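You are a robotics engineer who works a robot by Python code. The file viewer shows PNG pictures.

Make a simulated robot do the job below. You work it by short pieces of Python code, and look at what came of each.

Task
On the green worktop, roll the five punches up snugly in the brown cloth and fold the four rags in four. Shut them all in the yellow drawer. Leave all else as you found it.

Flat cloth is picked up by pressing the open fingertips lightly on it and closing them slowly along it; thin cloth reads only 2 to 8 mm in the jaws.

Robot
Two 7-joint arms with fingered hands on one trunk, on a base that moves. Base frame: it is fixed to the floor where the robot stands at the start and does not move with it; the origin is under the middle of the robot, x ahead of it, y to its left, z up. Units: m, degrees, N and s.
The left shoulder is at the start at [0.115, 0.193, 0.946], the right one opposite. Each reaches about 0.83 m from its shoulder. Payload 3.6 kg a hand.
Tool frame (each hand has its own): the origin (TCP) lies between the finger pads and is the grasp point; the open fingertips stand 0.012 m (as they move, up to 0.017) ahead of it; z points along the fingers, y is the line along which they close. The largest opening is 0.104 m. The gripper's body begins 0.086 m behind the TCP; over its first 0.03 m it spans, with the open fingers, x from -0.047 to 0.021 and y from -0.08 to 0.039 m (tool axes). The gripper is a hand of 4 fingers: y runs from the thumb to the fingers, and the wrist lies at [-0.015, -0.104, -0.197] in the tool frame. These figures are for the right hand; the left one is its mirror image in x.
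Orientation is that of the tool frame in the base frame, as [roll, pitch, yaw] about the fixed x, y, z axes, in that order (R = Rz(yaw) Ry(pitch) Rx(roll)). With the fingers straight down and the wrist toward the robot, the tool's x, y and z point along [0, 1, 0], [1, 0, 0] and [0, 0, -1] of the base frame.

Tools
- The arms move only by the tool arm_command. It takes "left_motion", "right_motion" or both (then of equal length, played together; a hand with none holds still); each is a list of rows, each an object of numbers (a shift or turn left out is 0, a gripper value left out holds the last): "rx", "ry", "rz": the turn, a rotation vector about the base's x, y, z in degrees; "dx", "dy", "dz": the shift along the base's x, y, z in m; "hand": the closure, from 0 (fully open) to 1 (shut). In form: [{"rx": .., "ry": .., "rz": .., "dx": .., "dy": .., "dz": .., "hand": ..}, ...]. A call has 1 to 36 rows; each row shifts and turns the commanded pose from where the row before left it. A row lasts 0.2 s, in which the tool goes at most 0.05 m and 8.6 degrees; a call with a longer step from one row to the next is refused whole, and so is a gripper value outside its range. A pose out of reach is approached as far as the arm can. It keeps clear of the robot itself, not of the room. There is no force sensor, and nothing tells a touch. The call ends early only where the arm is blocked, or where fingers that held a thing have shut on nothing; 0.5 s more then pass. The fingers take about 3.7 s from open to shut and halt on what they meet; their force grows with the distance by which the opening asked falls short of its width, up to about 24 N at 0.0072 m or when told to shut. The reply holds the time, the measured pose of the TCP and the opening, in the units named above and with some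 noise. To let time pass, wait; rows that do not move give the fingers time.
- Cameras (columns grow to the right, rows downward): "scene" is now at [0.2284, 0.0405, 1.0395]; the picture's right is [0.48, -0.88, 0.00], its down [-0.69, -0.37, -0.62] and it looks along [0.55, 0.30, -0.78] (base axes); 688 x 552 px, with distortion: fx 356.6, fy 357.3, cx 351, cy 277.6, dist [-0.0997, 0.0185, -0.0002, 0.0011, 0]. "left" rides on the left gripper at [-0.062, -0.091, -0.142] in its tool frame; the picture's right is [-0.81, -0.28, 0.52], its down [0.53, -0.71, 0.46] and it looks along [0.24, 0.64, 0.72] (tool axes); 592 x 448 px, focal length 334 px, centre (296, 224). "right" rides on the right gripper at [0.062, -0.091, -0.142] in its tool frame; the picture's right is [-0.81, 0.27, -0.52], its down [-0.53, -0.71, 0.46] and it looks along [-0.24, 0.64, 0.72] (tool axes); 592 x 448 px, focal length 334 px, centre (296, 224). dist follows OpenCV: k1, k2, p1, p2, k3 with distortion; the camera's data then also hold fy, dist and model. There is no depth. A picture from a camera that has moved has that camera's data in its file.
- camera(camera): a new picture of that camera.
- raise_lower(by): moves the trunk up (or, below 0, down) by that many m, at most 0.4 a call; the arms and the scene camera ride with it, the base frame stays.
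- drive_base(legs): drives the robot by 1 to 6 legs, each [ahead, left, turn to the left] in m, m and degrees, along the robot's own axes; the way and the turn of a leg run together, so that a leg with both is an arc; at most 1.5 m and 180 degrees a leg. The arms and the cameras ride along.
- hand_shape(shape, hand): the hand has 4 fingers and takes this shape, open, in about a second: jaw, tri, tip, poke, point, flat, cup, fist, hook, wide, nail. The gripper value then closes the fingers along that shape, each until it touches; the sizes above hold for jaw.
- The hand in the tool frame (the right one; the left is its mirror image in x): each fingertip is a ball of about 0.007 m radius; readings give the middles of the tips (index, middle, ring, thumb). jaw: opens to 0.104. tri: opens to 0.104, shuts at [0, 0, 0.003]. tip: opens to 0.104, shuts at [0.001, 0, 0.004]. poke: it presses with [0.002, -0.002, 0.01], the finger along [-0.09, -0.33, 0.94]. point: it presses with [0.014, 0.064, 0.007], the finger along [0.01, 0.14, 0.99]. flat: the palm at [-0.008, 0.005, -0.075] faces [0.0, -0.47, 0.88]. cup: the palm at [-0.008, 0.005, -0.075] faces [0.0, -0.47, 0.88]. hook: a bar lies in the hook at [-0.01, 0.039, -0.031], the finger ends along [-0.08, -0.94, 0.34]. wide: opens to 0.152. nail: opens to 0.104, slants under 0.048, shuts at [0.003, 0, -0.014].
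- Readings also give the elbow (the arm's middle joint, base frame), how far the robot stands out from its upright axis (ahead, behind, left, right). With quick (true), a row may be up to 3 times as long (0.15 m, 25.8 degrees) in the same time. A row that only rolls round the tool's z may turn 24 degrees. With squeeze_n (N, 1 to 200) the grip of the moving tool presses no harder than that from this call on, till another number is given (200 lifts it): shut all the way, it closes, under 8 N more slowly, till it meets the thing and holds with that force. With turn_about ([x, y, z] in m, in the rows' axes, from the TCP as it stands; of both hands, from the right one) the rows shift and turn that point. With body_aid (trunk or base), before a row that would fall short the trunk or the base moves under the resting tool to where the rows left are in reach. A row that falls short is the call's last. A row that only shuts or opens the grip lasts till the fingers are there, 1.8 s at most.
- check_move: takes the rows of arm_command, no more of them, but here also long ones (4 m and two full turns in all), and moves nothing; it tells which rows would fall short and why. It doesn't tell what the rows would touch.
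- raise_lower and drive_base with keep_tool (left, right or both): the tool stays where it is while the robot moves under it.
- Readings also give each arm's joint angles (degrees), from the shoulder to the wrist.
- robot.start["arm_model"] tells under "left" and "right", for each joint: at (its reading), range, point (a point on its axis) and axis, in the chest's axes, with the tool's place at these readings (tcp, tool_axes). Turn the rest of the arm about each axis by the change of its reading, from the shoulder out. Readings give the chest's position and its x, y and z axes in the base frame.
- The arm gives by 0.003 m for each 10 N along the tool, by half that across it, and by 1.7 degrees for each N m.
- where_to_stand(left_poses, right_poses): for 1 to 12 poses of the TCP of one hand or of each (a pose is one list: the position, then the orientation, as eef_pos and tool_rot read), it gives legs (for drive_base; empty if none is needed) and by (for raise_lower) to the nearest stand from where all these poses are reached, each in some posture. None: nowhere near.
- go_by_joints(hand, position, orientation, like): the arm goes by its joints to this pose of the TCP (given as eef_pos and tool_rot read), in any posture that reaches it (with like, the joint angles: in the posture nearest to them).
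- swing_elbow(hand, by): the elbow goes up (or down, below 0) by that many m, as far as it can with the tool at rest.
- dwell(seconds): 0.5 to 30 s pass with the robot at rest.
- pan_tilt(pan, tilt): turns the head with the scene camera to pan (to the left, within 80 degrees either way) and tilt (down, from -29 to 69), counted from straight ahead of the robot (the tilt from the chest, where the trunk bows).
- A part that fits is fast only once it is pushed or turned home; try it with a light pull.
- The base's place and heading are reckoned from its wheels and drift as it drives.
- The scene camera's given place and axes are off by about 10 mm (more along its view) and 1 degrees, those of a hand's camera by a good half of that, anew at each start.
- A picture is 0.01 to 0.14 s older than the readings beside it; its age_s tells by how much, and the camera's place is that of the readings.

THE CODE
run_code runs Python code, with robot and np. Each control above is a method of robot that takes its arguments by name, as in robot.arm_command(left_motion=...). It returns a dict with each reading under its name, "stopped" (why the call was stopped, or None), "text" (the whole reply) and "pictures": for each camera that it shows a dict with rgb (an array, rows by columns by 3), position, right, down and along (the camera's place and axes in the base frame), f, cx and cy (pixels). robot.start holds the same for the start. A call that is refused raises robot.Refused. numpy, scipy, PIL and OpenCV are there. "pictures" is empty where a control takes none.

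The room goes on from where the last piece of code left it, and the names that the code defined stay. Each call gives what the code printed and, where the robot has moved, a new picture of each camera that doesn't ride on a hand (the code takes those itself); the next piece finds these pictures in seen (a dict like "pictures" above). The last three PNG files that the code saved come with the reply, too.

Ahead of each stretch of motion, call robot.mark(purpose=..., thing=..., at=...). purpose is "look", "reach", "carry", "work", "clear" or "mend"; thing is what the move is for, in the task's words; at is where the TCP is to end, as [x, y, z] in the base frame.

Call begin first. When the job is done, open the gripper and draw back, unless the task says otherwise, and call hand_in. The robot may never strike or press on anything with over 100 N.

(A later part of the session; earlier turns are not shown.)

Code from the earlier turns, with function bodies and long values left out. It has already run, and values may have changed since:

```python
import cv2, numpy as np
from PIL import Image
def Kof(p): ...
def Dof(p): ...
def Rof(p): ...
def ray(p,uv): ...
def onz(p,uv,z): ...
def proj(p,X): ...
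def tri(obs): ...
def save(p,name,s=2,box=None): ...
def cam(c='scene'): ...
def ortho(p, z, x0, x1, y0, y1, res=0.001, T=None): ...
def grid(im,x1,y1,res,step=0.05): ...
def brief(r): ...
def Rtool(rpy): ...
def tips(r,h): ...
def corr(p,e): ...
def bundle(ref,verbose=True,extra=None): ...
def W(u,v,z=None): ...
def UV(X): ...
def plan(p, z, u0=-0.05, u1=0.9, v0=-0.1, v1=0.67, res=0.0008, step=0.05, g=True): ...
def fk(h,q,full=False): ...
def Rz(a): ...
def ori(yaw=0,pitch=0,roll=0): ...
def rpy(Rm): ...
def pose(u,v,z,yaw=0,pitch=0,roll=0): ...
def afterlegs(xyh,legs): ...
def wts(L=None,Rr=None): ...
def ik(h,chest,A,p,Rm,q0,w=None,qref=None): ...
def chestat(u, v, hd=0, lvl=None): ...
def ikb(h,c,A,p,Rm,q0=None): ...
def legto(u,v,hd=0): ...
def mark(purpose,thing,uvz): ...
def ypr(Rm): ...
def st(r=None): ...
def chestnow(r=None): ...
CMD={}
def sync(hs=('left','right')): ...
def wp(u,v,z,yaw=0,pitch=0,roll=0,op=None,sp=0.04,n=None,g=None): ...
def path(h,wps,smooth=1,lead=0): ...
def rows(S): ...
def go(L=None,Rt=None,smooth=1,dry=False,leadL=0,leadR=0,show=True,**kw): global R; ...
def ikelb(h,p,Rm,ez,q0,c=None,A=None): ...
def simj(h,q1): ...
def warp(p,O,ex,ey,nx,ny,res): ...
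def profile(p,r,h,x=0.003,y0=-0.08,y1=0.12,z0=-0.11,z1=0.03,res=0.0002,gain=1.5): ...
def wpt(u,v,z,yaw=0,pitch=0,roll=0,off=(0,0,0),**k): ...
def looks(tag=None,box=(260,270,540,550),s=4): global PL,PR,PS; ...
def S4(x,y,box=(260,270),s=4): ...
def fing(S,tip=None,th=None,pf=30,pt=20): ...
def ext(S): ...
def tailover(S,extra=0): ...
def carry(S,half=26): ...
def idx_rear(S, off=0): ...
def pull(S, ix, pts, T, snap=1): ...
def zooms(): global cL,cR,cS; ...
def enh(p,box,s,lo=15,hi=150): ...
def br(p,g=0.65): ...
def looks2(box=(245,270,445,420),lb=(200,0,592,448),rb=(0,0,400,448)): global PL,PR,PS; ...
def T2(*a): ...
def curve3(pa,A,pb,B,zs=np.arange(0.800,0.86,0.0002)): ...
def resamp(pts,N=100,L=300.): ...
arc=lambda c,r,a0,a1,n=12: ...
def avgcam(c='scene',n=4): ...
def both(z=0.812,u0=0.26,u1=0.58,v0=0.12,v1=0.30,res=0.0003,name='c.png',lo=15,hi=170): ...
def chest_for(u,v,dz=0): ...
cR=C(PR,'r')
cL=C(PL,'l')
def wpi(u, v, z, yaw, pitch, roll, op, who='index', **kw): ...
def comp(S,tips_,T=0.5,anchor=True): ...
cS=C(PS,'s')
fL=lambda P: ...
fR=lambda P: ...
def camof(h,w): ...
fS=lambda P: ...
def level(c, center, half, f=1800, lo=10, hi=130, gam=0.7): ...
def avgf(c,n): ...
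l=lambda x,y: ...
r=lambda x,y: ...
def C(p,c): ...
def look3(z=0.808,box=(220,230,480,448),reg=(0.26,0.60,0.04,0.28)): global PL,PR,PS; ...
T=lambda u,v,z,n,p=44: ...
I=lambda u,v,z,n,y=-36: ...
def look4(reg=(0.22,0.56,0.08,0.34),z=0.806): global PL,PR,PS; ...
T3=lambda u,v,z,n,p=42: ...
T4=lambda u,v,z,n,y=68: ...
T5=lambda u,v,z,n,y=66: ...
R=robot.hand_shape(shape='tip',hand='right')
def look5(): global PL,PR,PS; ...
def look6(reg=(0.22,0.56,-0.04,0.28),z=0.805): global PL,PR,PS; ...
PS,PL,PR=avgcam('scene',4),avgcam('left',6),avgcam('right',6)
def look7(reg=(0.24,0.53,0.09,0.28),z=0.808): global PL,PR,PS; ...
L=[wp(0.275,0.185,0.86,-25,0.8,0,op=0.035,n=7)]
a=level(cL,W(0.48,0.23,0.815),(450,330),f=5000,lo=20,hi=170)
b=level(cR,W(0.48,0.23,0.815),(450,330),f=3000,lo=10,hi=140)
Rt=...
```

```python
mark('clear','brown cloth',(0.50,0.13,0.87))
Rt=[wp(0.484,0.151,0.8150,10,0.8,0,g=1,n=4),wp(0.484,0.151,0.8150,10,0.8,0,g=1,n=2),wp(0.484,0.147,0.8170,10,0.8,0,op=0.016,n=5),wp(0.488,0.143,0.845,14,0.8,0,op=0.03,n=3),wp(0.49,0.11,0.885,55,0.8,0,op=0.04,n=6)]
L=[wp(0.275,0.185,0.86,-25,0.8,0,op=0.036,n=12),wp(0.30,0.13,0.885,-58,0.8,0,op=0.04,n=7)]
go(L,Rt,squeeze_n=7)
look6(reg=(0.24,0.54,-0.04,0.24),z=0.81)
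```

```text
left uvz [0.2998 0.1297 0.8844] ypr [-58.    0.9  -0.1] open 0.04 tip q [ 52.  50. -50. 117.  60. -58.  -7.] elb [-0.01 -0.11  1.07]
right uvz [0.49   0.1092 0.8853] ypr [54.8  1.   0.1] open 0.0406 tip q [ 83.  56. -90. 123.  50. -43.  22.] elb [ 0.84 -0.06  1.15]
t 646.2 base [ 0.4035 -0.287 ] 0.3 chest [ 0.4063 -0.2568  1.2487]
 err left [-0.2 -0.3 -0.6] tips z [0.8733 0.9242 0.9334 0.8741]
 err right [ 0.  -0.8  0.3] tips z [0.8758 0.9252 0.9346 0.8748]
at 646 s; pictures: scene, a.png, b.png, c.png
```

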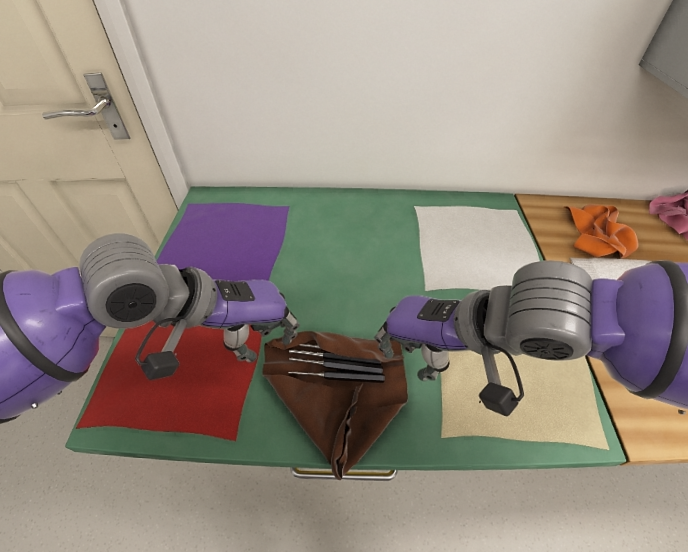

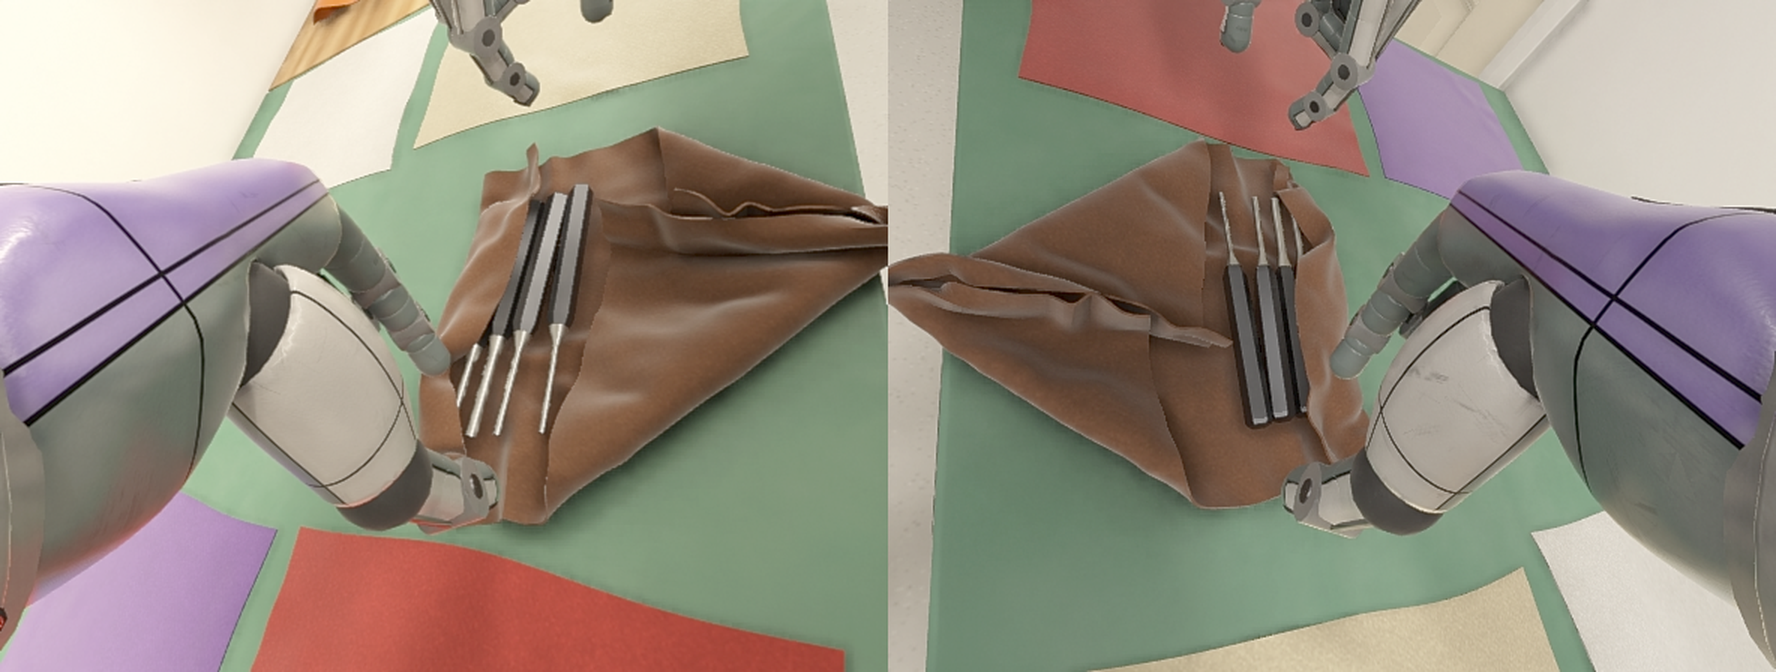

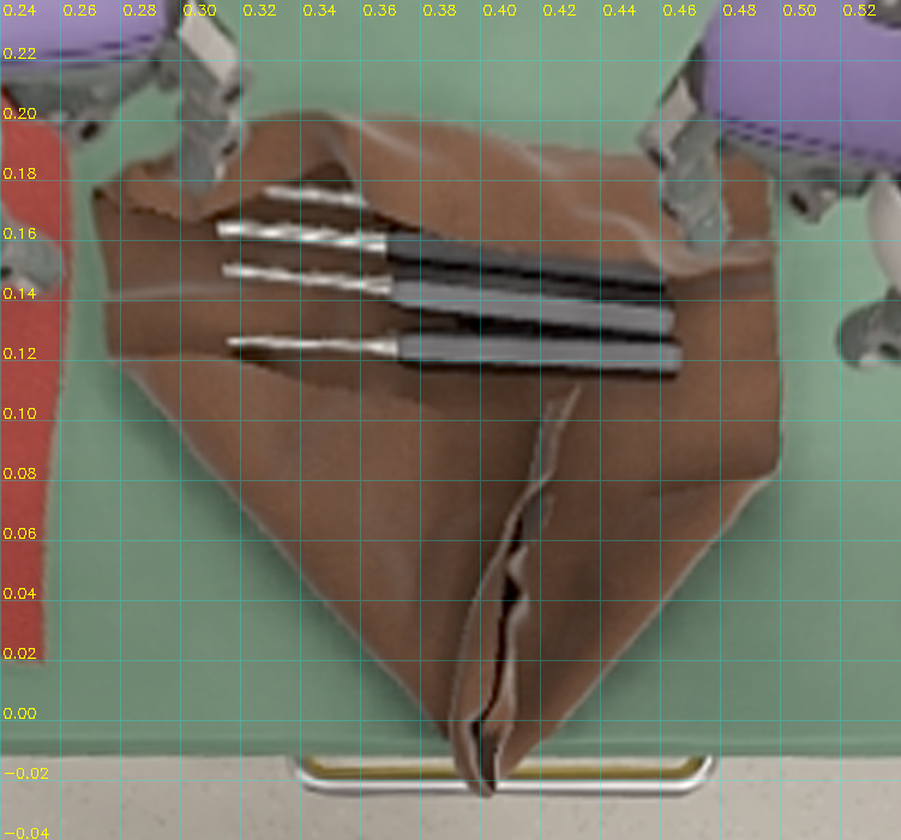

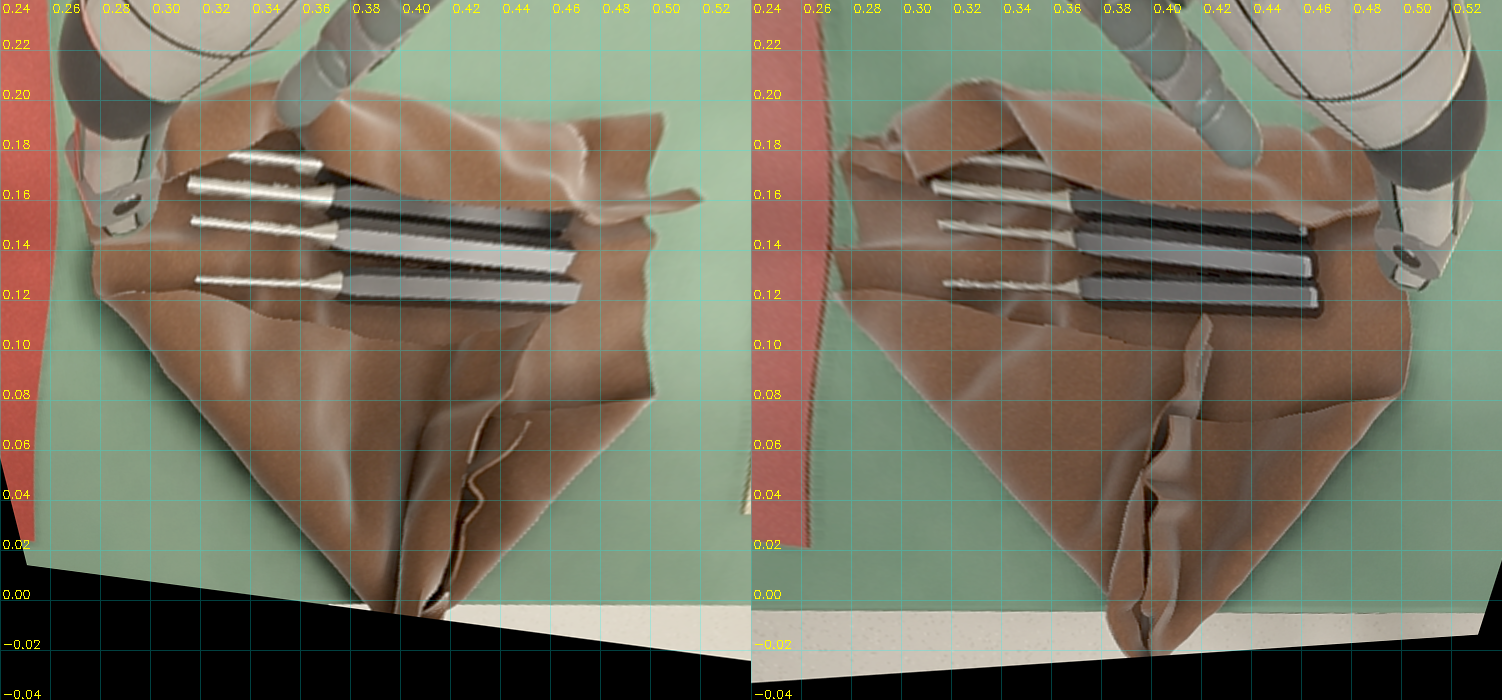

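```python
for h in ('left','right'):
    g=CMD[h][2];sync([h]);CMD[h][2]=g
mark('reach','brown cloth',(0.426,0.090,0.8225))
L=[wp(0.40,0.095,0.875,-80,0.8,0,op=0.032,n=4),wp(0.426,0.090,0.85,-88,0.8,0,op=0.03,n=2),wp(0.426,0.090,0.8225,-88,0.8,0,op=0.03,n=4),wp(0.426,0.090,0.8225,-88,0.8,0,g=1,n=8)]
Rt=[wp(0.54,0.08,0.885,82,0.8,0,op=0.04,n=5)]
go(L,Rt,squeeze_n=6)
mark('work','brown cloth',(0.31,0.05,0.855))
L=[wp(0.41,0.088,0.845,-88,0.8,0,g=1,n=3),wp(0.36,0.070,0.875,-86,0.8,0,g=1,n=3),wp(0.31,0.05,0.858,-84,0.8,0,g=1,n=3)]
go(L,None,squeeze_n=7)
look6(reg=(0.24,0.54,-0.04,0.24),z=0.81)
```

```text
left uvz [0.4264 0.0899 0.8232] ypr [-87.9   0.5   0.2] open 0.0084 tip q [ 57.  30. -63. 103.  64. -61. -32.] elb [ 0.08 -0.06  1.02]
right uvz [0.5394 0.0794 0.8851] ypr [82.1  0.9  0.1] open 0.0406 tip q [ 89.  64. -96. 118.  91. -39. -37.] elb [ 0.87 -0.09  1.18]
t 651.6 base [ 0.4035 -0.287 ] 0.3 chest [ 0.4063 -0.2568  1.2487]
 err left [ 0.4 -0.1  0.7] tips z [0.8146 0.8699 0.8776 0.8143]
 err right [-0.6 -0.6  0.1] tips z [0.8755 0.925  0.9344 0.8747]
left uvz [0.3104 0.0496 0.8584] ypr [-83.9   0.7   0. ] open 0.0087 tip q [ 49.  54. -55. 121.  73. -58. -34.] elb [-0.02 -0.13  1.07]
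right uvz [0.5392 0.0793 0.8852] ypr [82.1  0.9  0.1] open 0.0406 tip q [ 89.  64. -96. 118.  91. -39. -37.] elb [ 0.87 -0.09  1.18]
t 654.4 base [ 0.4035 -0.287 ] 0.3 chest [ 0.4062 -0.257   1.2487]
 err left [ 0.4 -0.4  0.4] tips z [0.8495 0.9103 0.9176 0.8492]
at 655 s; pictures: scene, a.png, b.png, c.png
```

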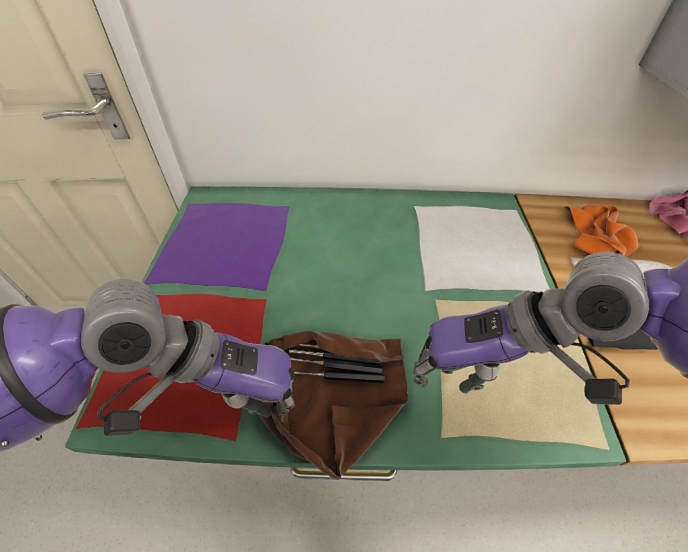

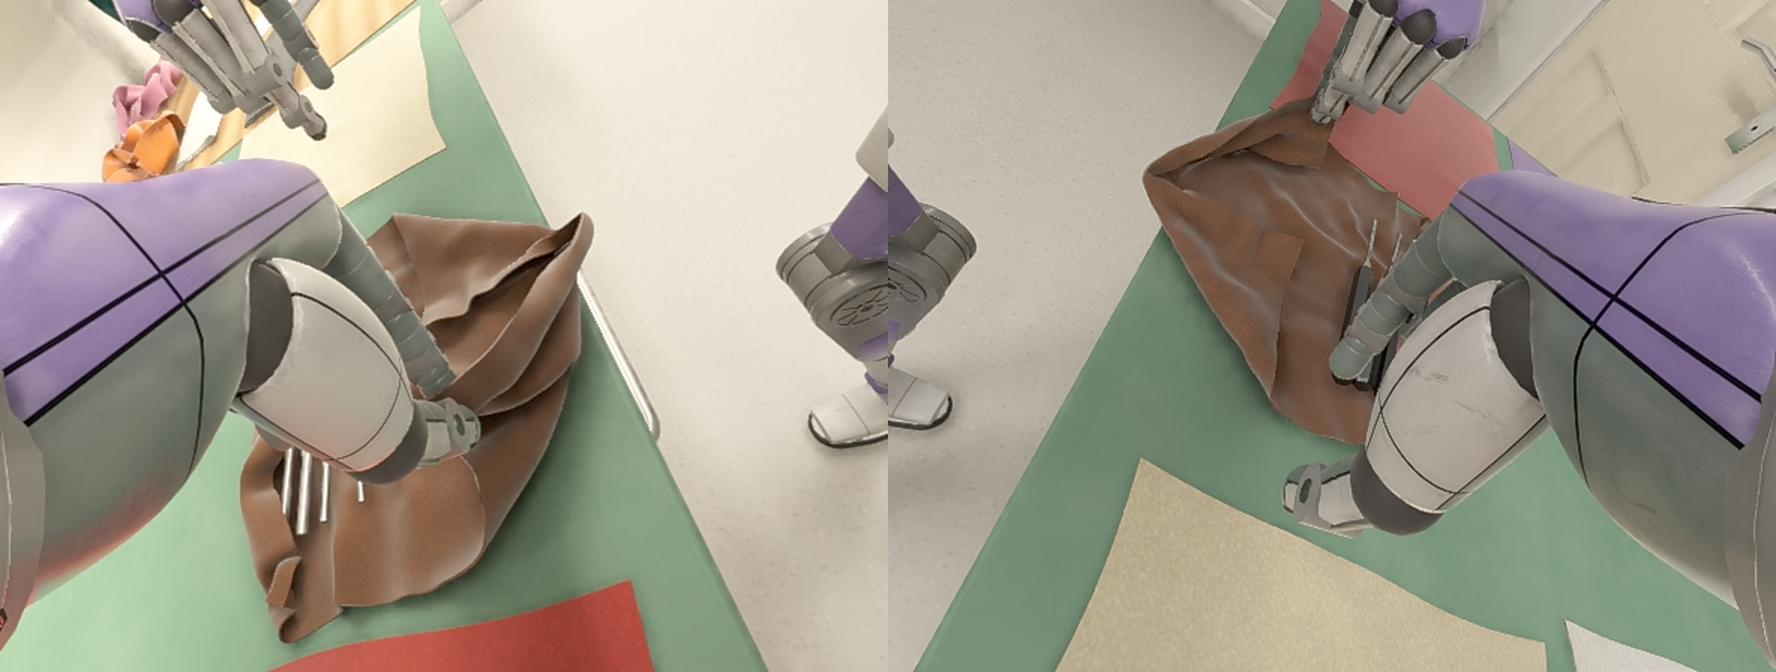

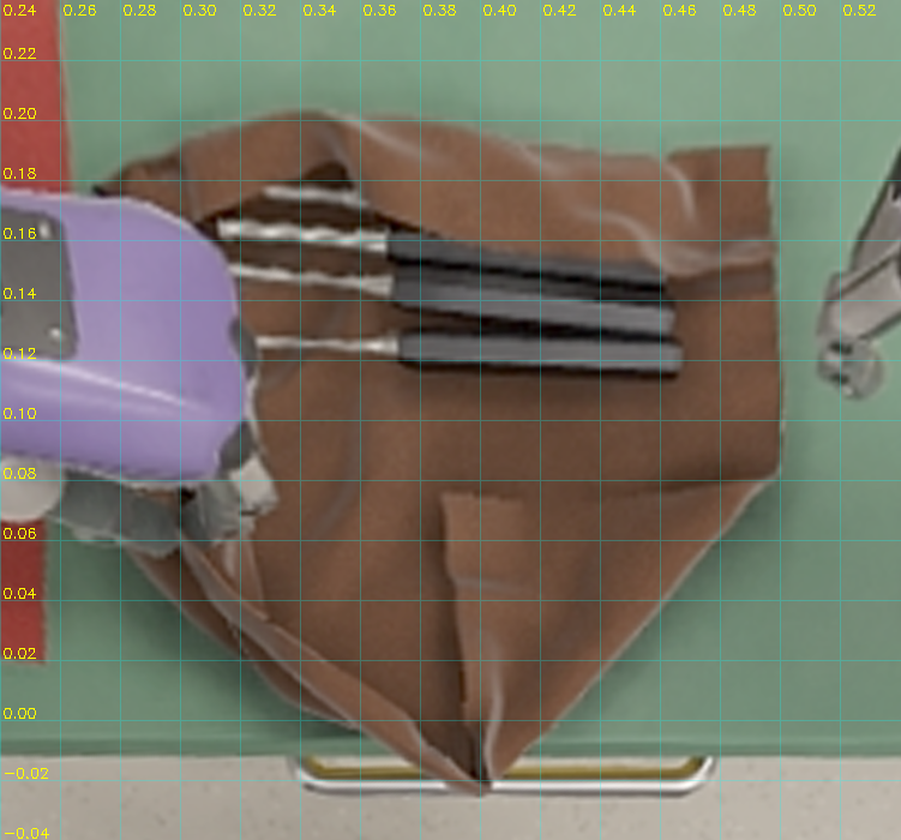

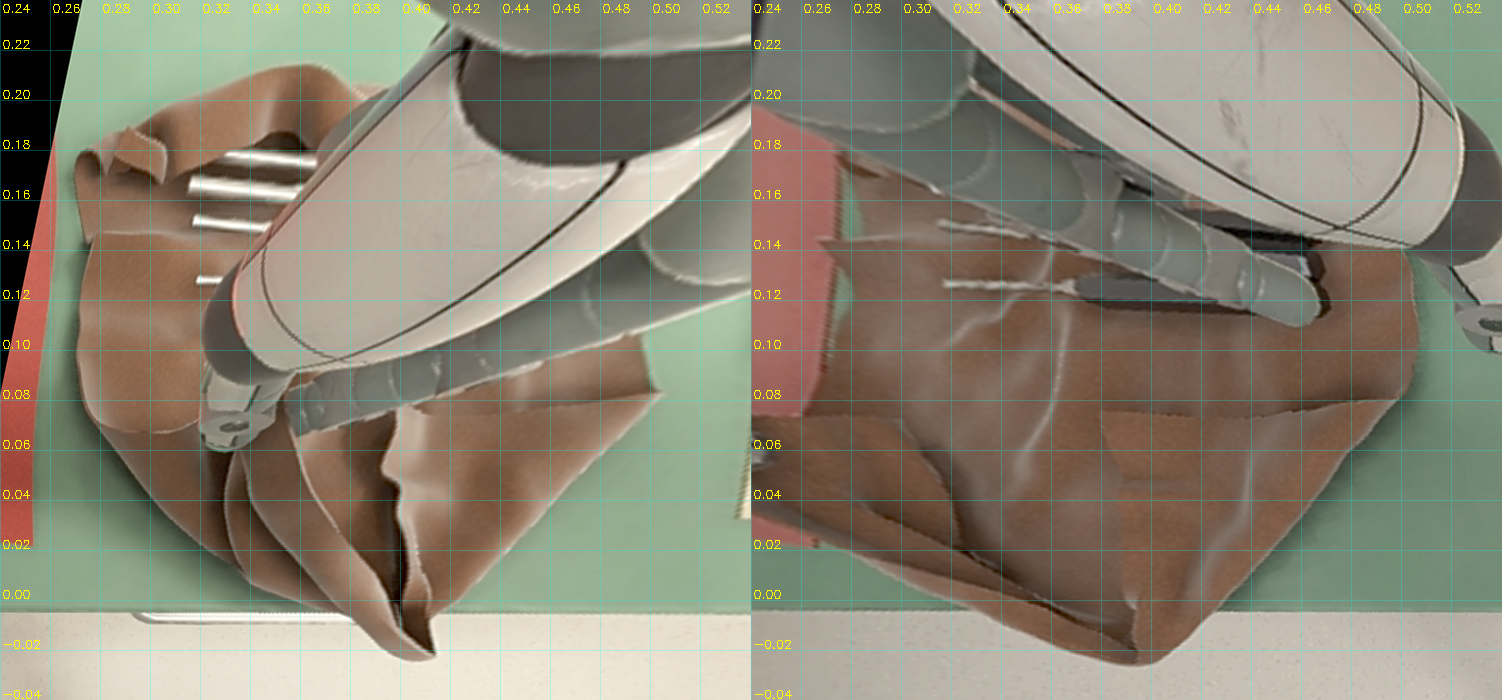

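```python
st()
```

```text
left uvz [0.3104 0.0496 0.8584] ypr [-83.9   0.7   0. ] open 0.0087 tip q [ 49.  54. -55. 121.  73. -58. -34.] elb [-0.02 -0.13  1.07]
right uvz [0.5392 0.0793 0.8852] ypr [82.1  0.9  0.1] open 0.0406 tip q [ 89.  64. -96. 118.  91. -39. -37.] elb [ 0.87 -0.09  1.18]
t 654.4 base [ 0.4035 -0.287 ] 0.3 chest [ 0.4062 -0.257   1.2487]
at 655 s; pictures: none, as the robot has not moved
```

```python
look6((0.22,0.56,-0.06,0.26),0.806)
save(br(PS)['rgb'],'a.png',1.5)
```

```text
at 655 s; pictures: b.png, c.png, a.png
```

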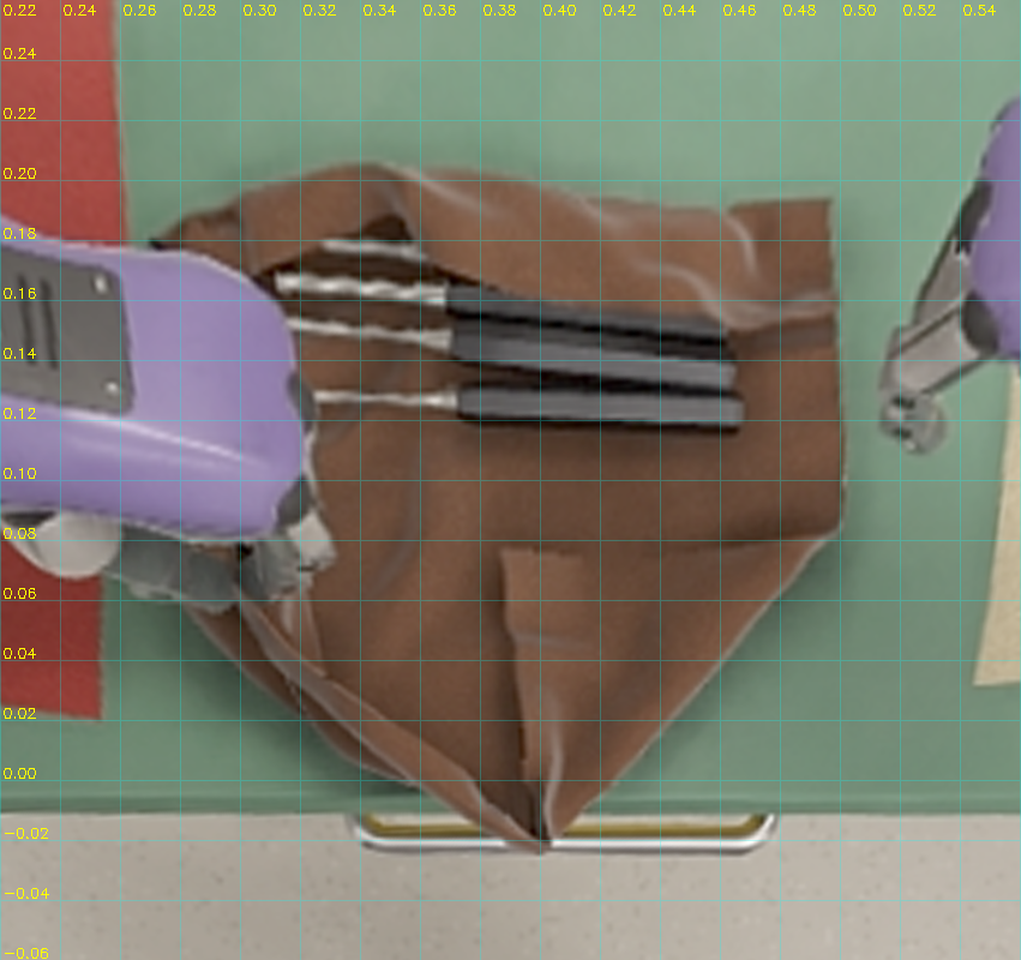

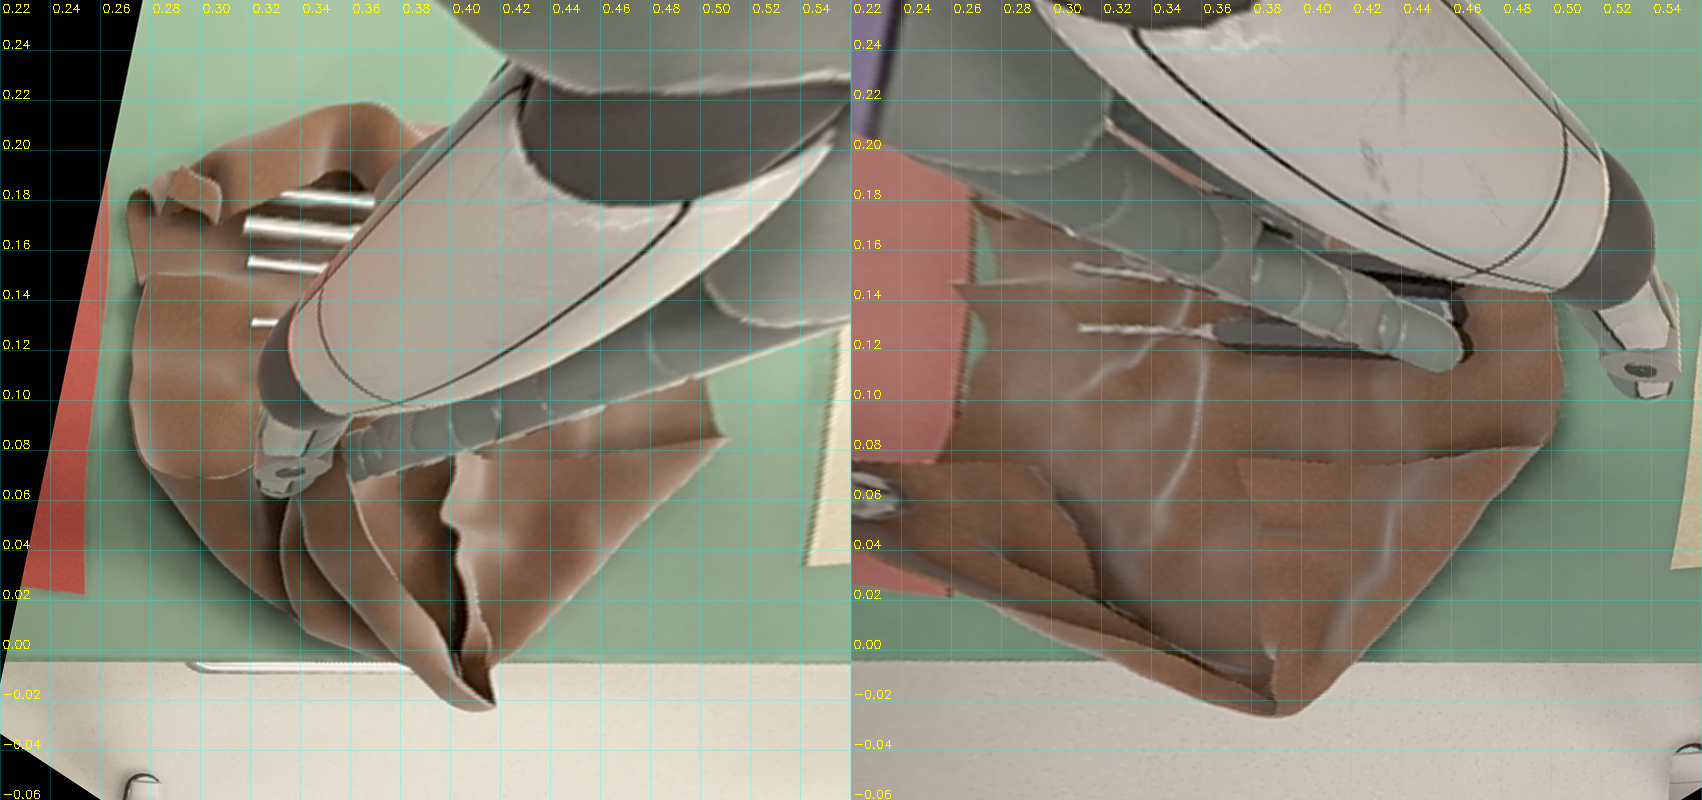

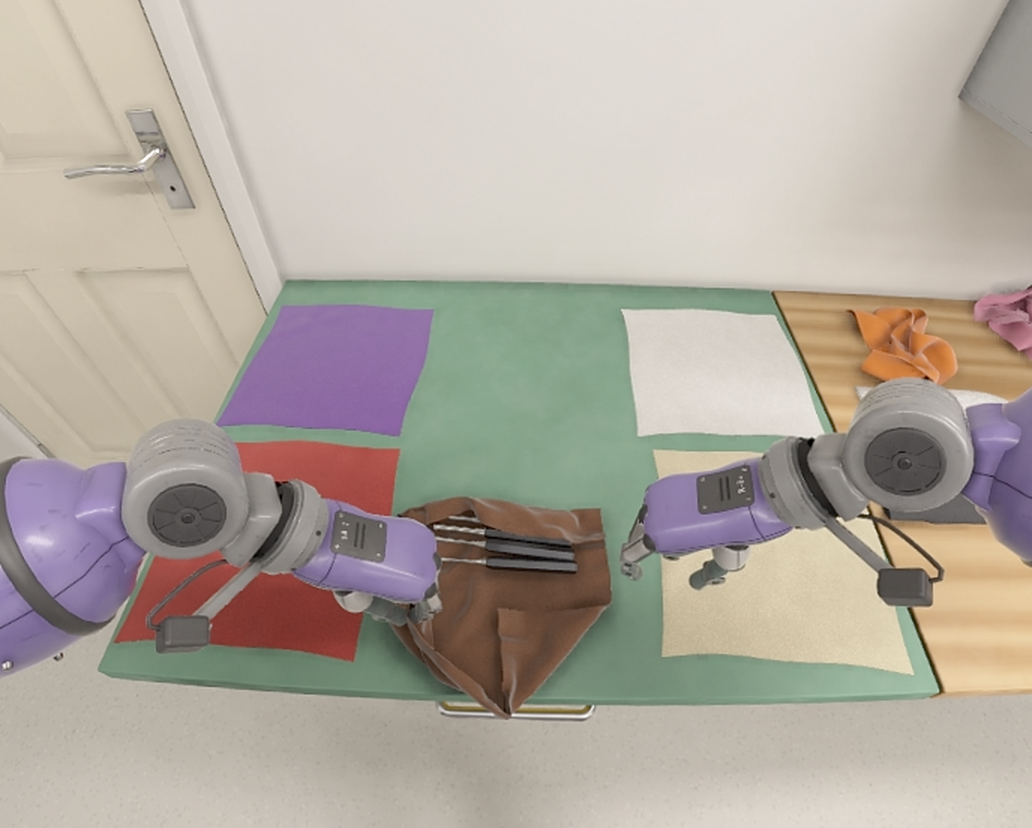

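```python
save(br(PL)['rgb'],'a.png',2.5)
save(br(PR)['rgb'],'b.png',2.5)
for nm,c in (('S',cS),('L',cL),('R',cR)): print(nm,UV(c['position']))
```

```text
S [ 0.4136 -0.1173  1.3285]
L [ 0.2218 -0.0148  0.9973]
R [0.6266 0.0067 1.0261]
at 655 s; pictures: a.png, b.png
```

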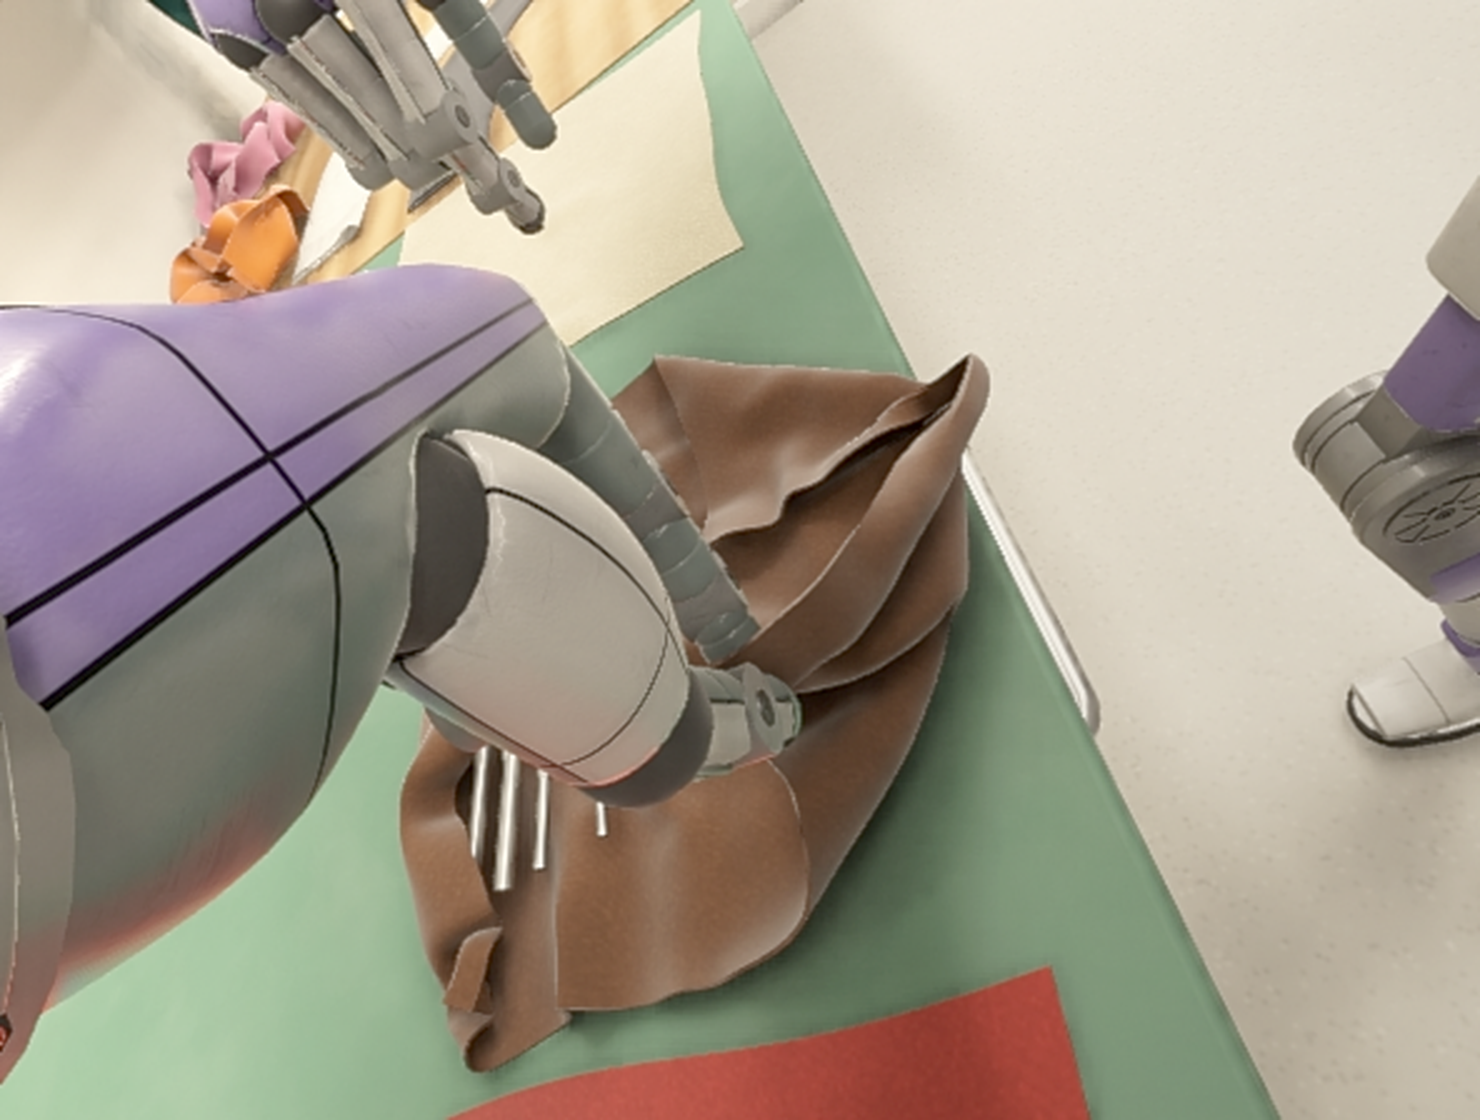

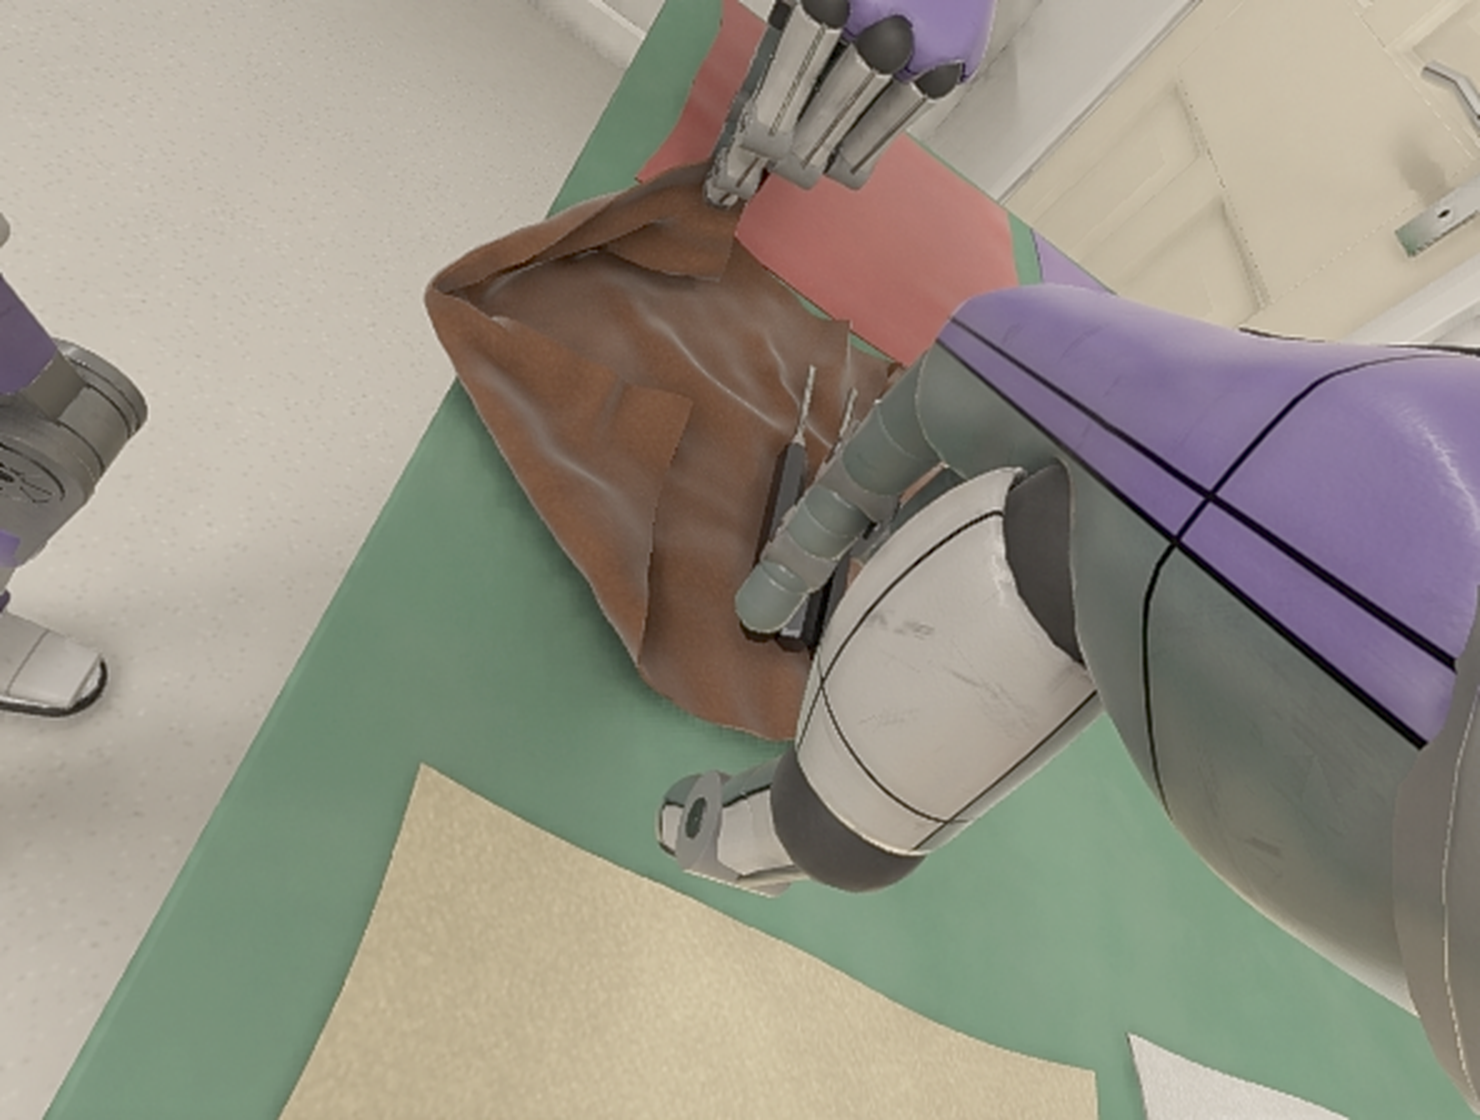

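```python
mark('reach','brown cloth',(0.422,0.061,0.8135))
go(L=[wp(0.308,0.048,0.858,-84,20,0,n=4),wp(0.308,0.048,0.858,-84,20,0,n=2)],
   Rt=[wp(0.47,0.068,0.868,85,0.8,0,op=0.034,n=3),wp(0.423,0.061,0.838,86,0.8,0,op=0.033,n=3)],squeeze_n=7)
look6((0.28,0.54,-0.05,0.18),0.812)
print(np.round([UV(t) for t in tips(R,'right')],4))
```

```text
left uvz [0.308  0.0483 0.859 ] ypr [-84.   19.8  -0.1] open 0.0087 tip q [ 39.  59. -49. 114. 102. -42. -66.] elb [-0.04 -0.17  1.08]
right uvz [0.4225 0.0605 0.8371] ypr [86.2  0.3 -0.3] open 0.0348 tip q [  85.   43. -100.  114.   70.  -37.  -14.] elb [ 0.79 -0.02  1.13]
t 656.2 base [ 0.4035 -0.287 ] 0.3 chest [ 0.4061 -0.2568  1.2487]
 err left [-0.   0.3  1. ] tips z [0.8526 0.9067 0.9128 0.8479]
 err right [-0.5 -0.5 -0.9] tips z [0.8262 0.877  0.885  0.8278]
[[0.3982 0.0615 0.8332]
 [0.4271 0.0687 0.884 ]
 [0.4313 0.0855 0.892 ]
 [0.4469 0.0589 0.8348]]
at 656 s; pictures: scene, a.png, b.png, c.png
```

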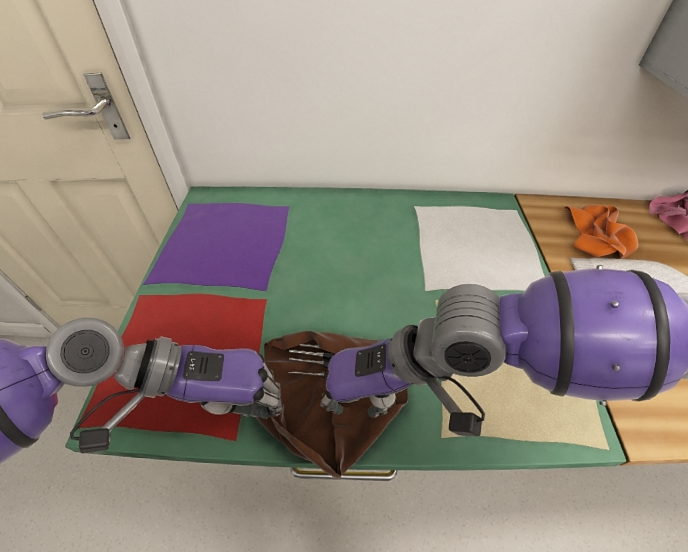

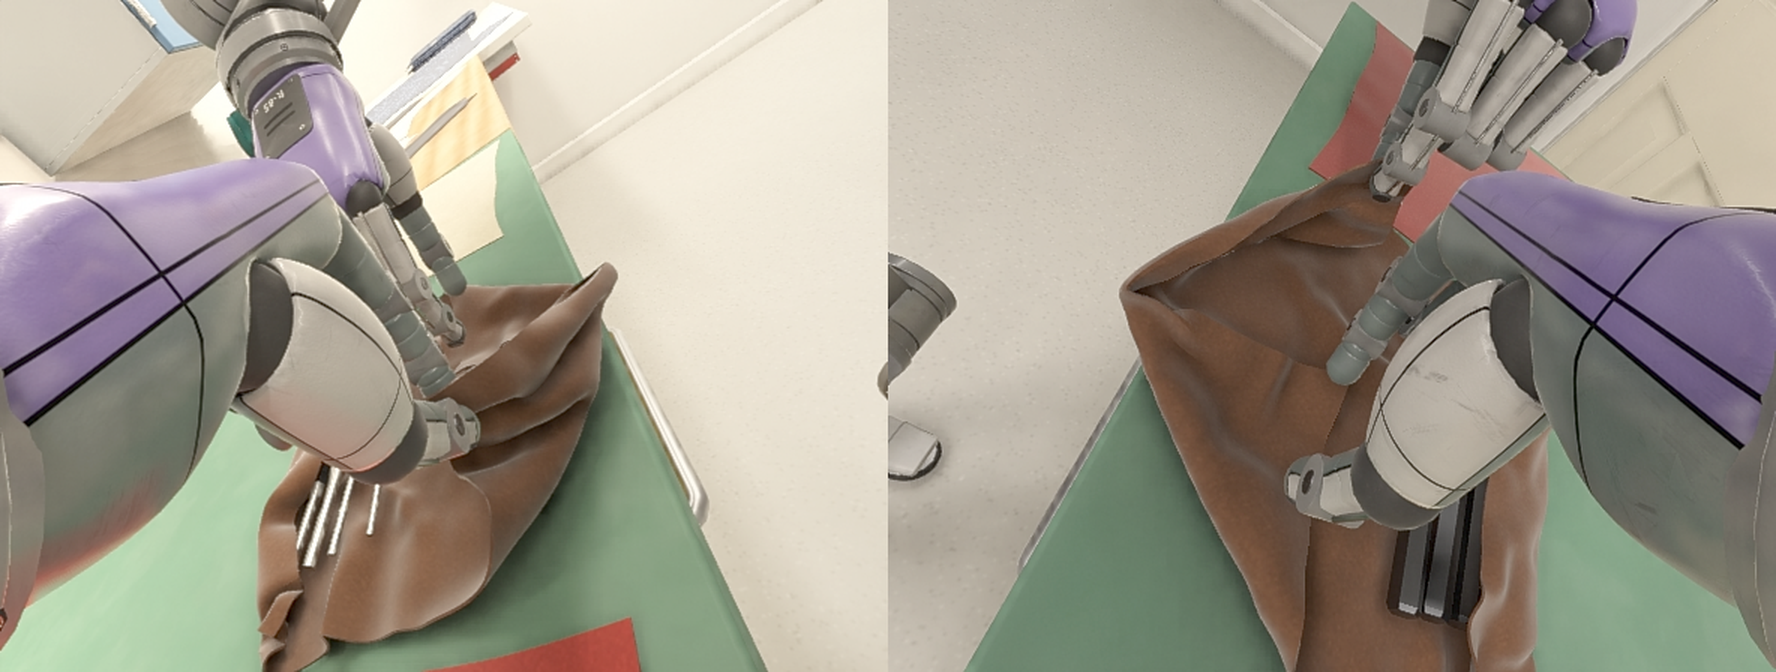

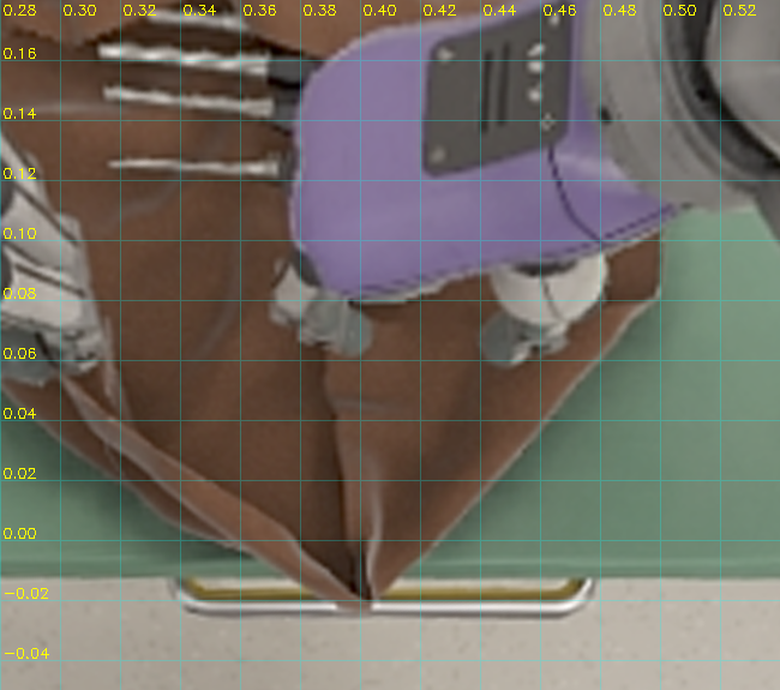

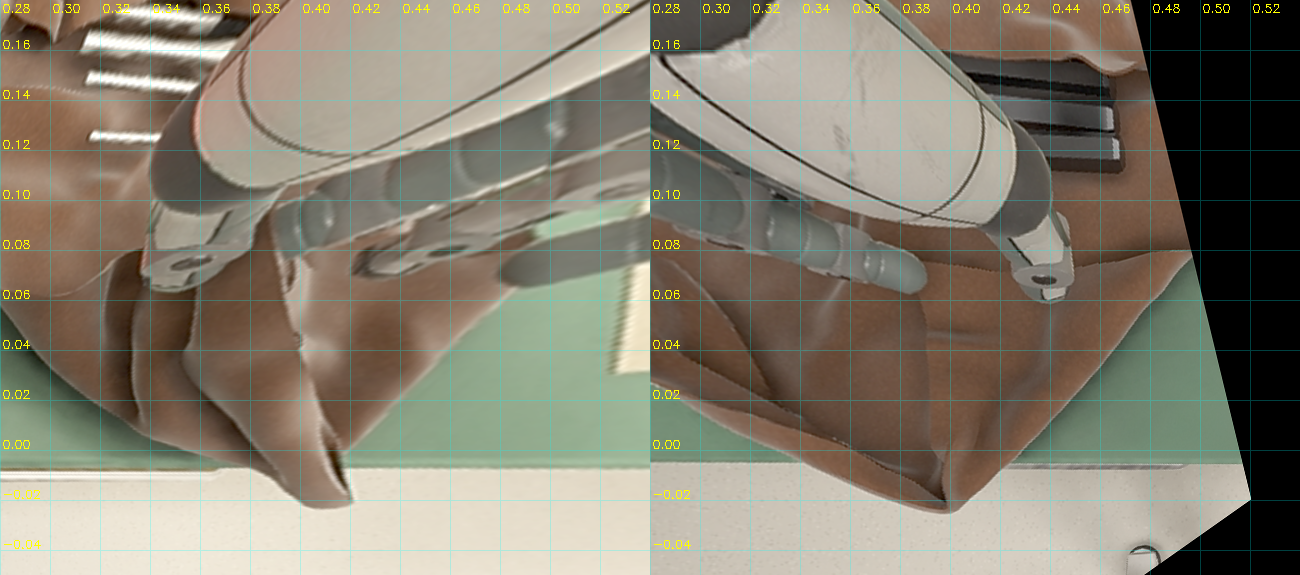

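```python
go(Rt=[wp(0.4235,0.0615,0.8205,86,0.8,0,n=2),wp(0.4235,0.0615,0.8135,86,0.8,0,n=2),wp(0.4235,0.0615,0.8135,86,0.8,0,n=1)])
go(Rt=[wp(0.419,0.0618,0.8135,86,0.8,0,g=1,n=10),wp(0.419,0.0618,0.8135,86,0.8,0,g=1,n=1)],smooth=0,squeeze_n=4)
mark('work','brown cloth',(0.50,0.06,0.90))
go(Rt=[wp(0.424,0.060,0.828,86,0.8,0,n=2),wp(0.436,0.056,0.848,84,0.8,0,n=2)],squeeze_n=7)
look6((0.26,0.54,-0.05,0.2),0.812)
```

```text
left uvz [0.3083 0.048  0.8587] ypr [-84.   19.8  -0.1] open 0.0087 tip q [ 39.  59. -49. 114. 102. -42. -66.] elb [-0.04 -0.17  1.08]
right uvz [0.4236 0.0613 0.8134] ypr [86.2  0.4 -0.3] open 0.0348 tip q [  83.   42. -101.  110.   70.  -34.  -17.] elb [ 0.78 -0.02  1.12]
t 657.5 base [ 0.4035 -0.287 ] 0.3 chest [ 0.4064 -0.2569  1.2487]
 err right [ 0.1 -0.2 -0.1] tips z [0.8026 0.8533 0.8613 0.804 ]
left uvz [0.3082 0.0481 0.8587] ypr [-84.   19.8  -0.1] open 0.0087 tip q [ 39.  59. -49. 114. 102. -42. -66.] elb [-0.04 -0.17  1.08]
right uvz [0.4197 0.0613 0.8133] ypr [86.2  0.4 -0.3] open 0.0116 tip q [  83.   41. -101.  110.   69.  -35.  -16.] elb [ 0.78 -0.02  1.12]
t 660.3 base [ 0.4035 -0.287 ] 0.3 chest [ 0.4063 -0.2568  1.2487]
 err right [ 0.7 -0.5 -0.2] tips z [0.8046 0.8612 0.8679 0.8057]
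left uvz [0.3083 0.0479 0.8587] ypr [-84.   19.8  -0.1] open 0.0087 tip q [ 39.  59. -49. 114. 102. -42. -66.] elb [-0.04 -0.17  1.08]
right uvz [0.4367 0.0551 0.8476] ypr [84.3  0.6  0.2] open 0.0081 tip q [ 85.  47. -99. 118.  67. -38. -12.] elb [ 0.8  -0.03  1.13]
t 661.6 base [ 0.4035 -0.287 ] 0.3 chest [ 0.4065 -0.257   1.2487]
 err right [ 0.7 -0.9 -0.4] tips z [0.8376 0.8994 0.9059 0.8398]
at 662 s; pictures: scene, a.png, b.png, c.png
```

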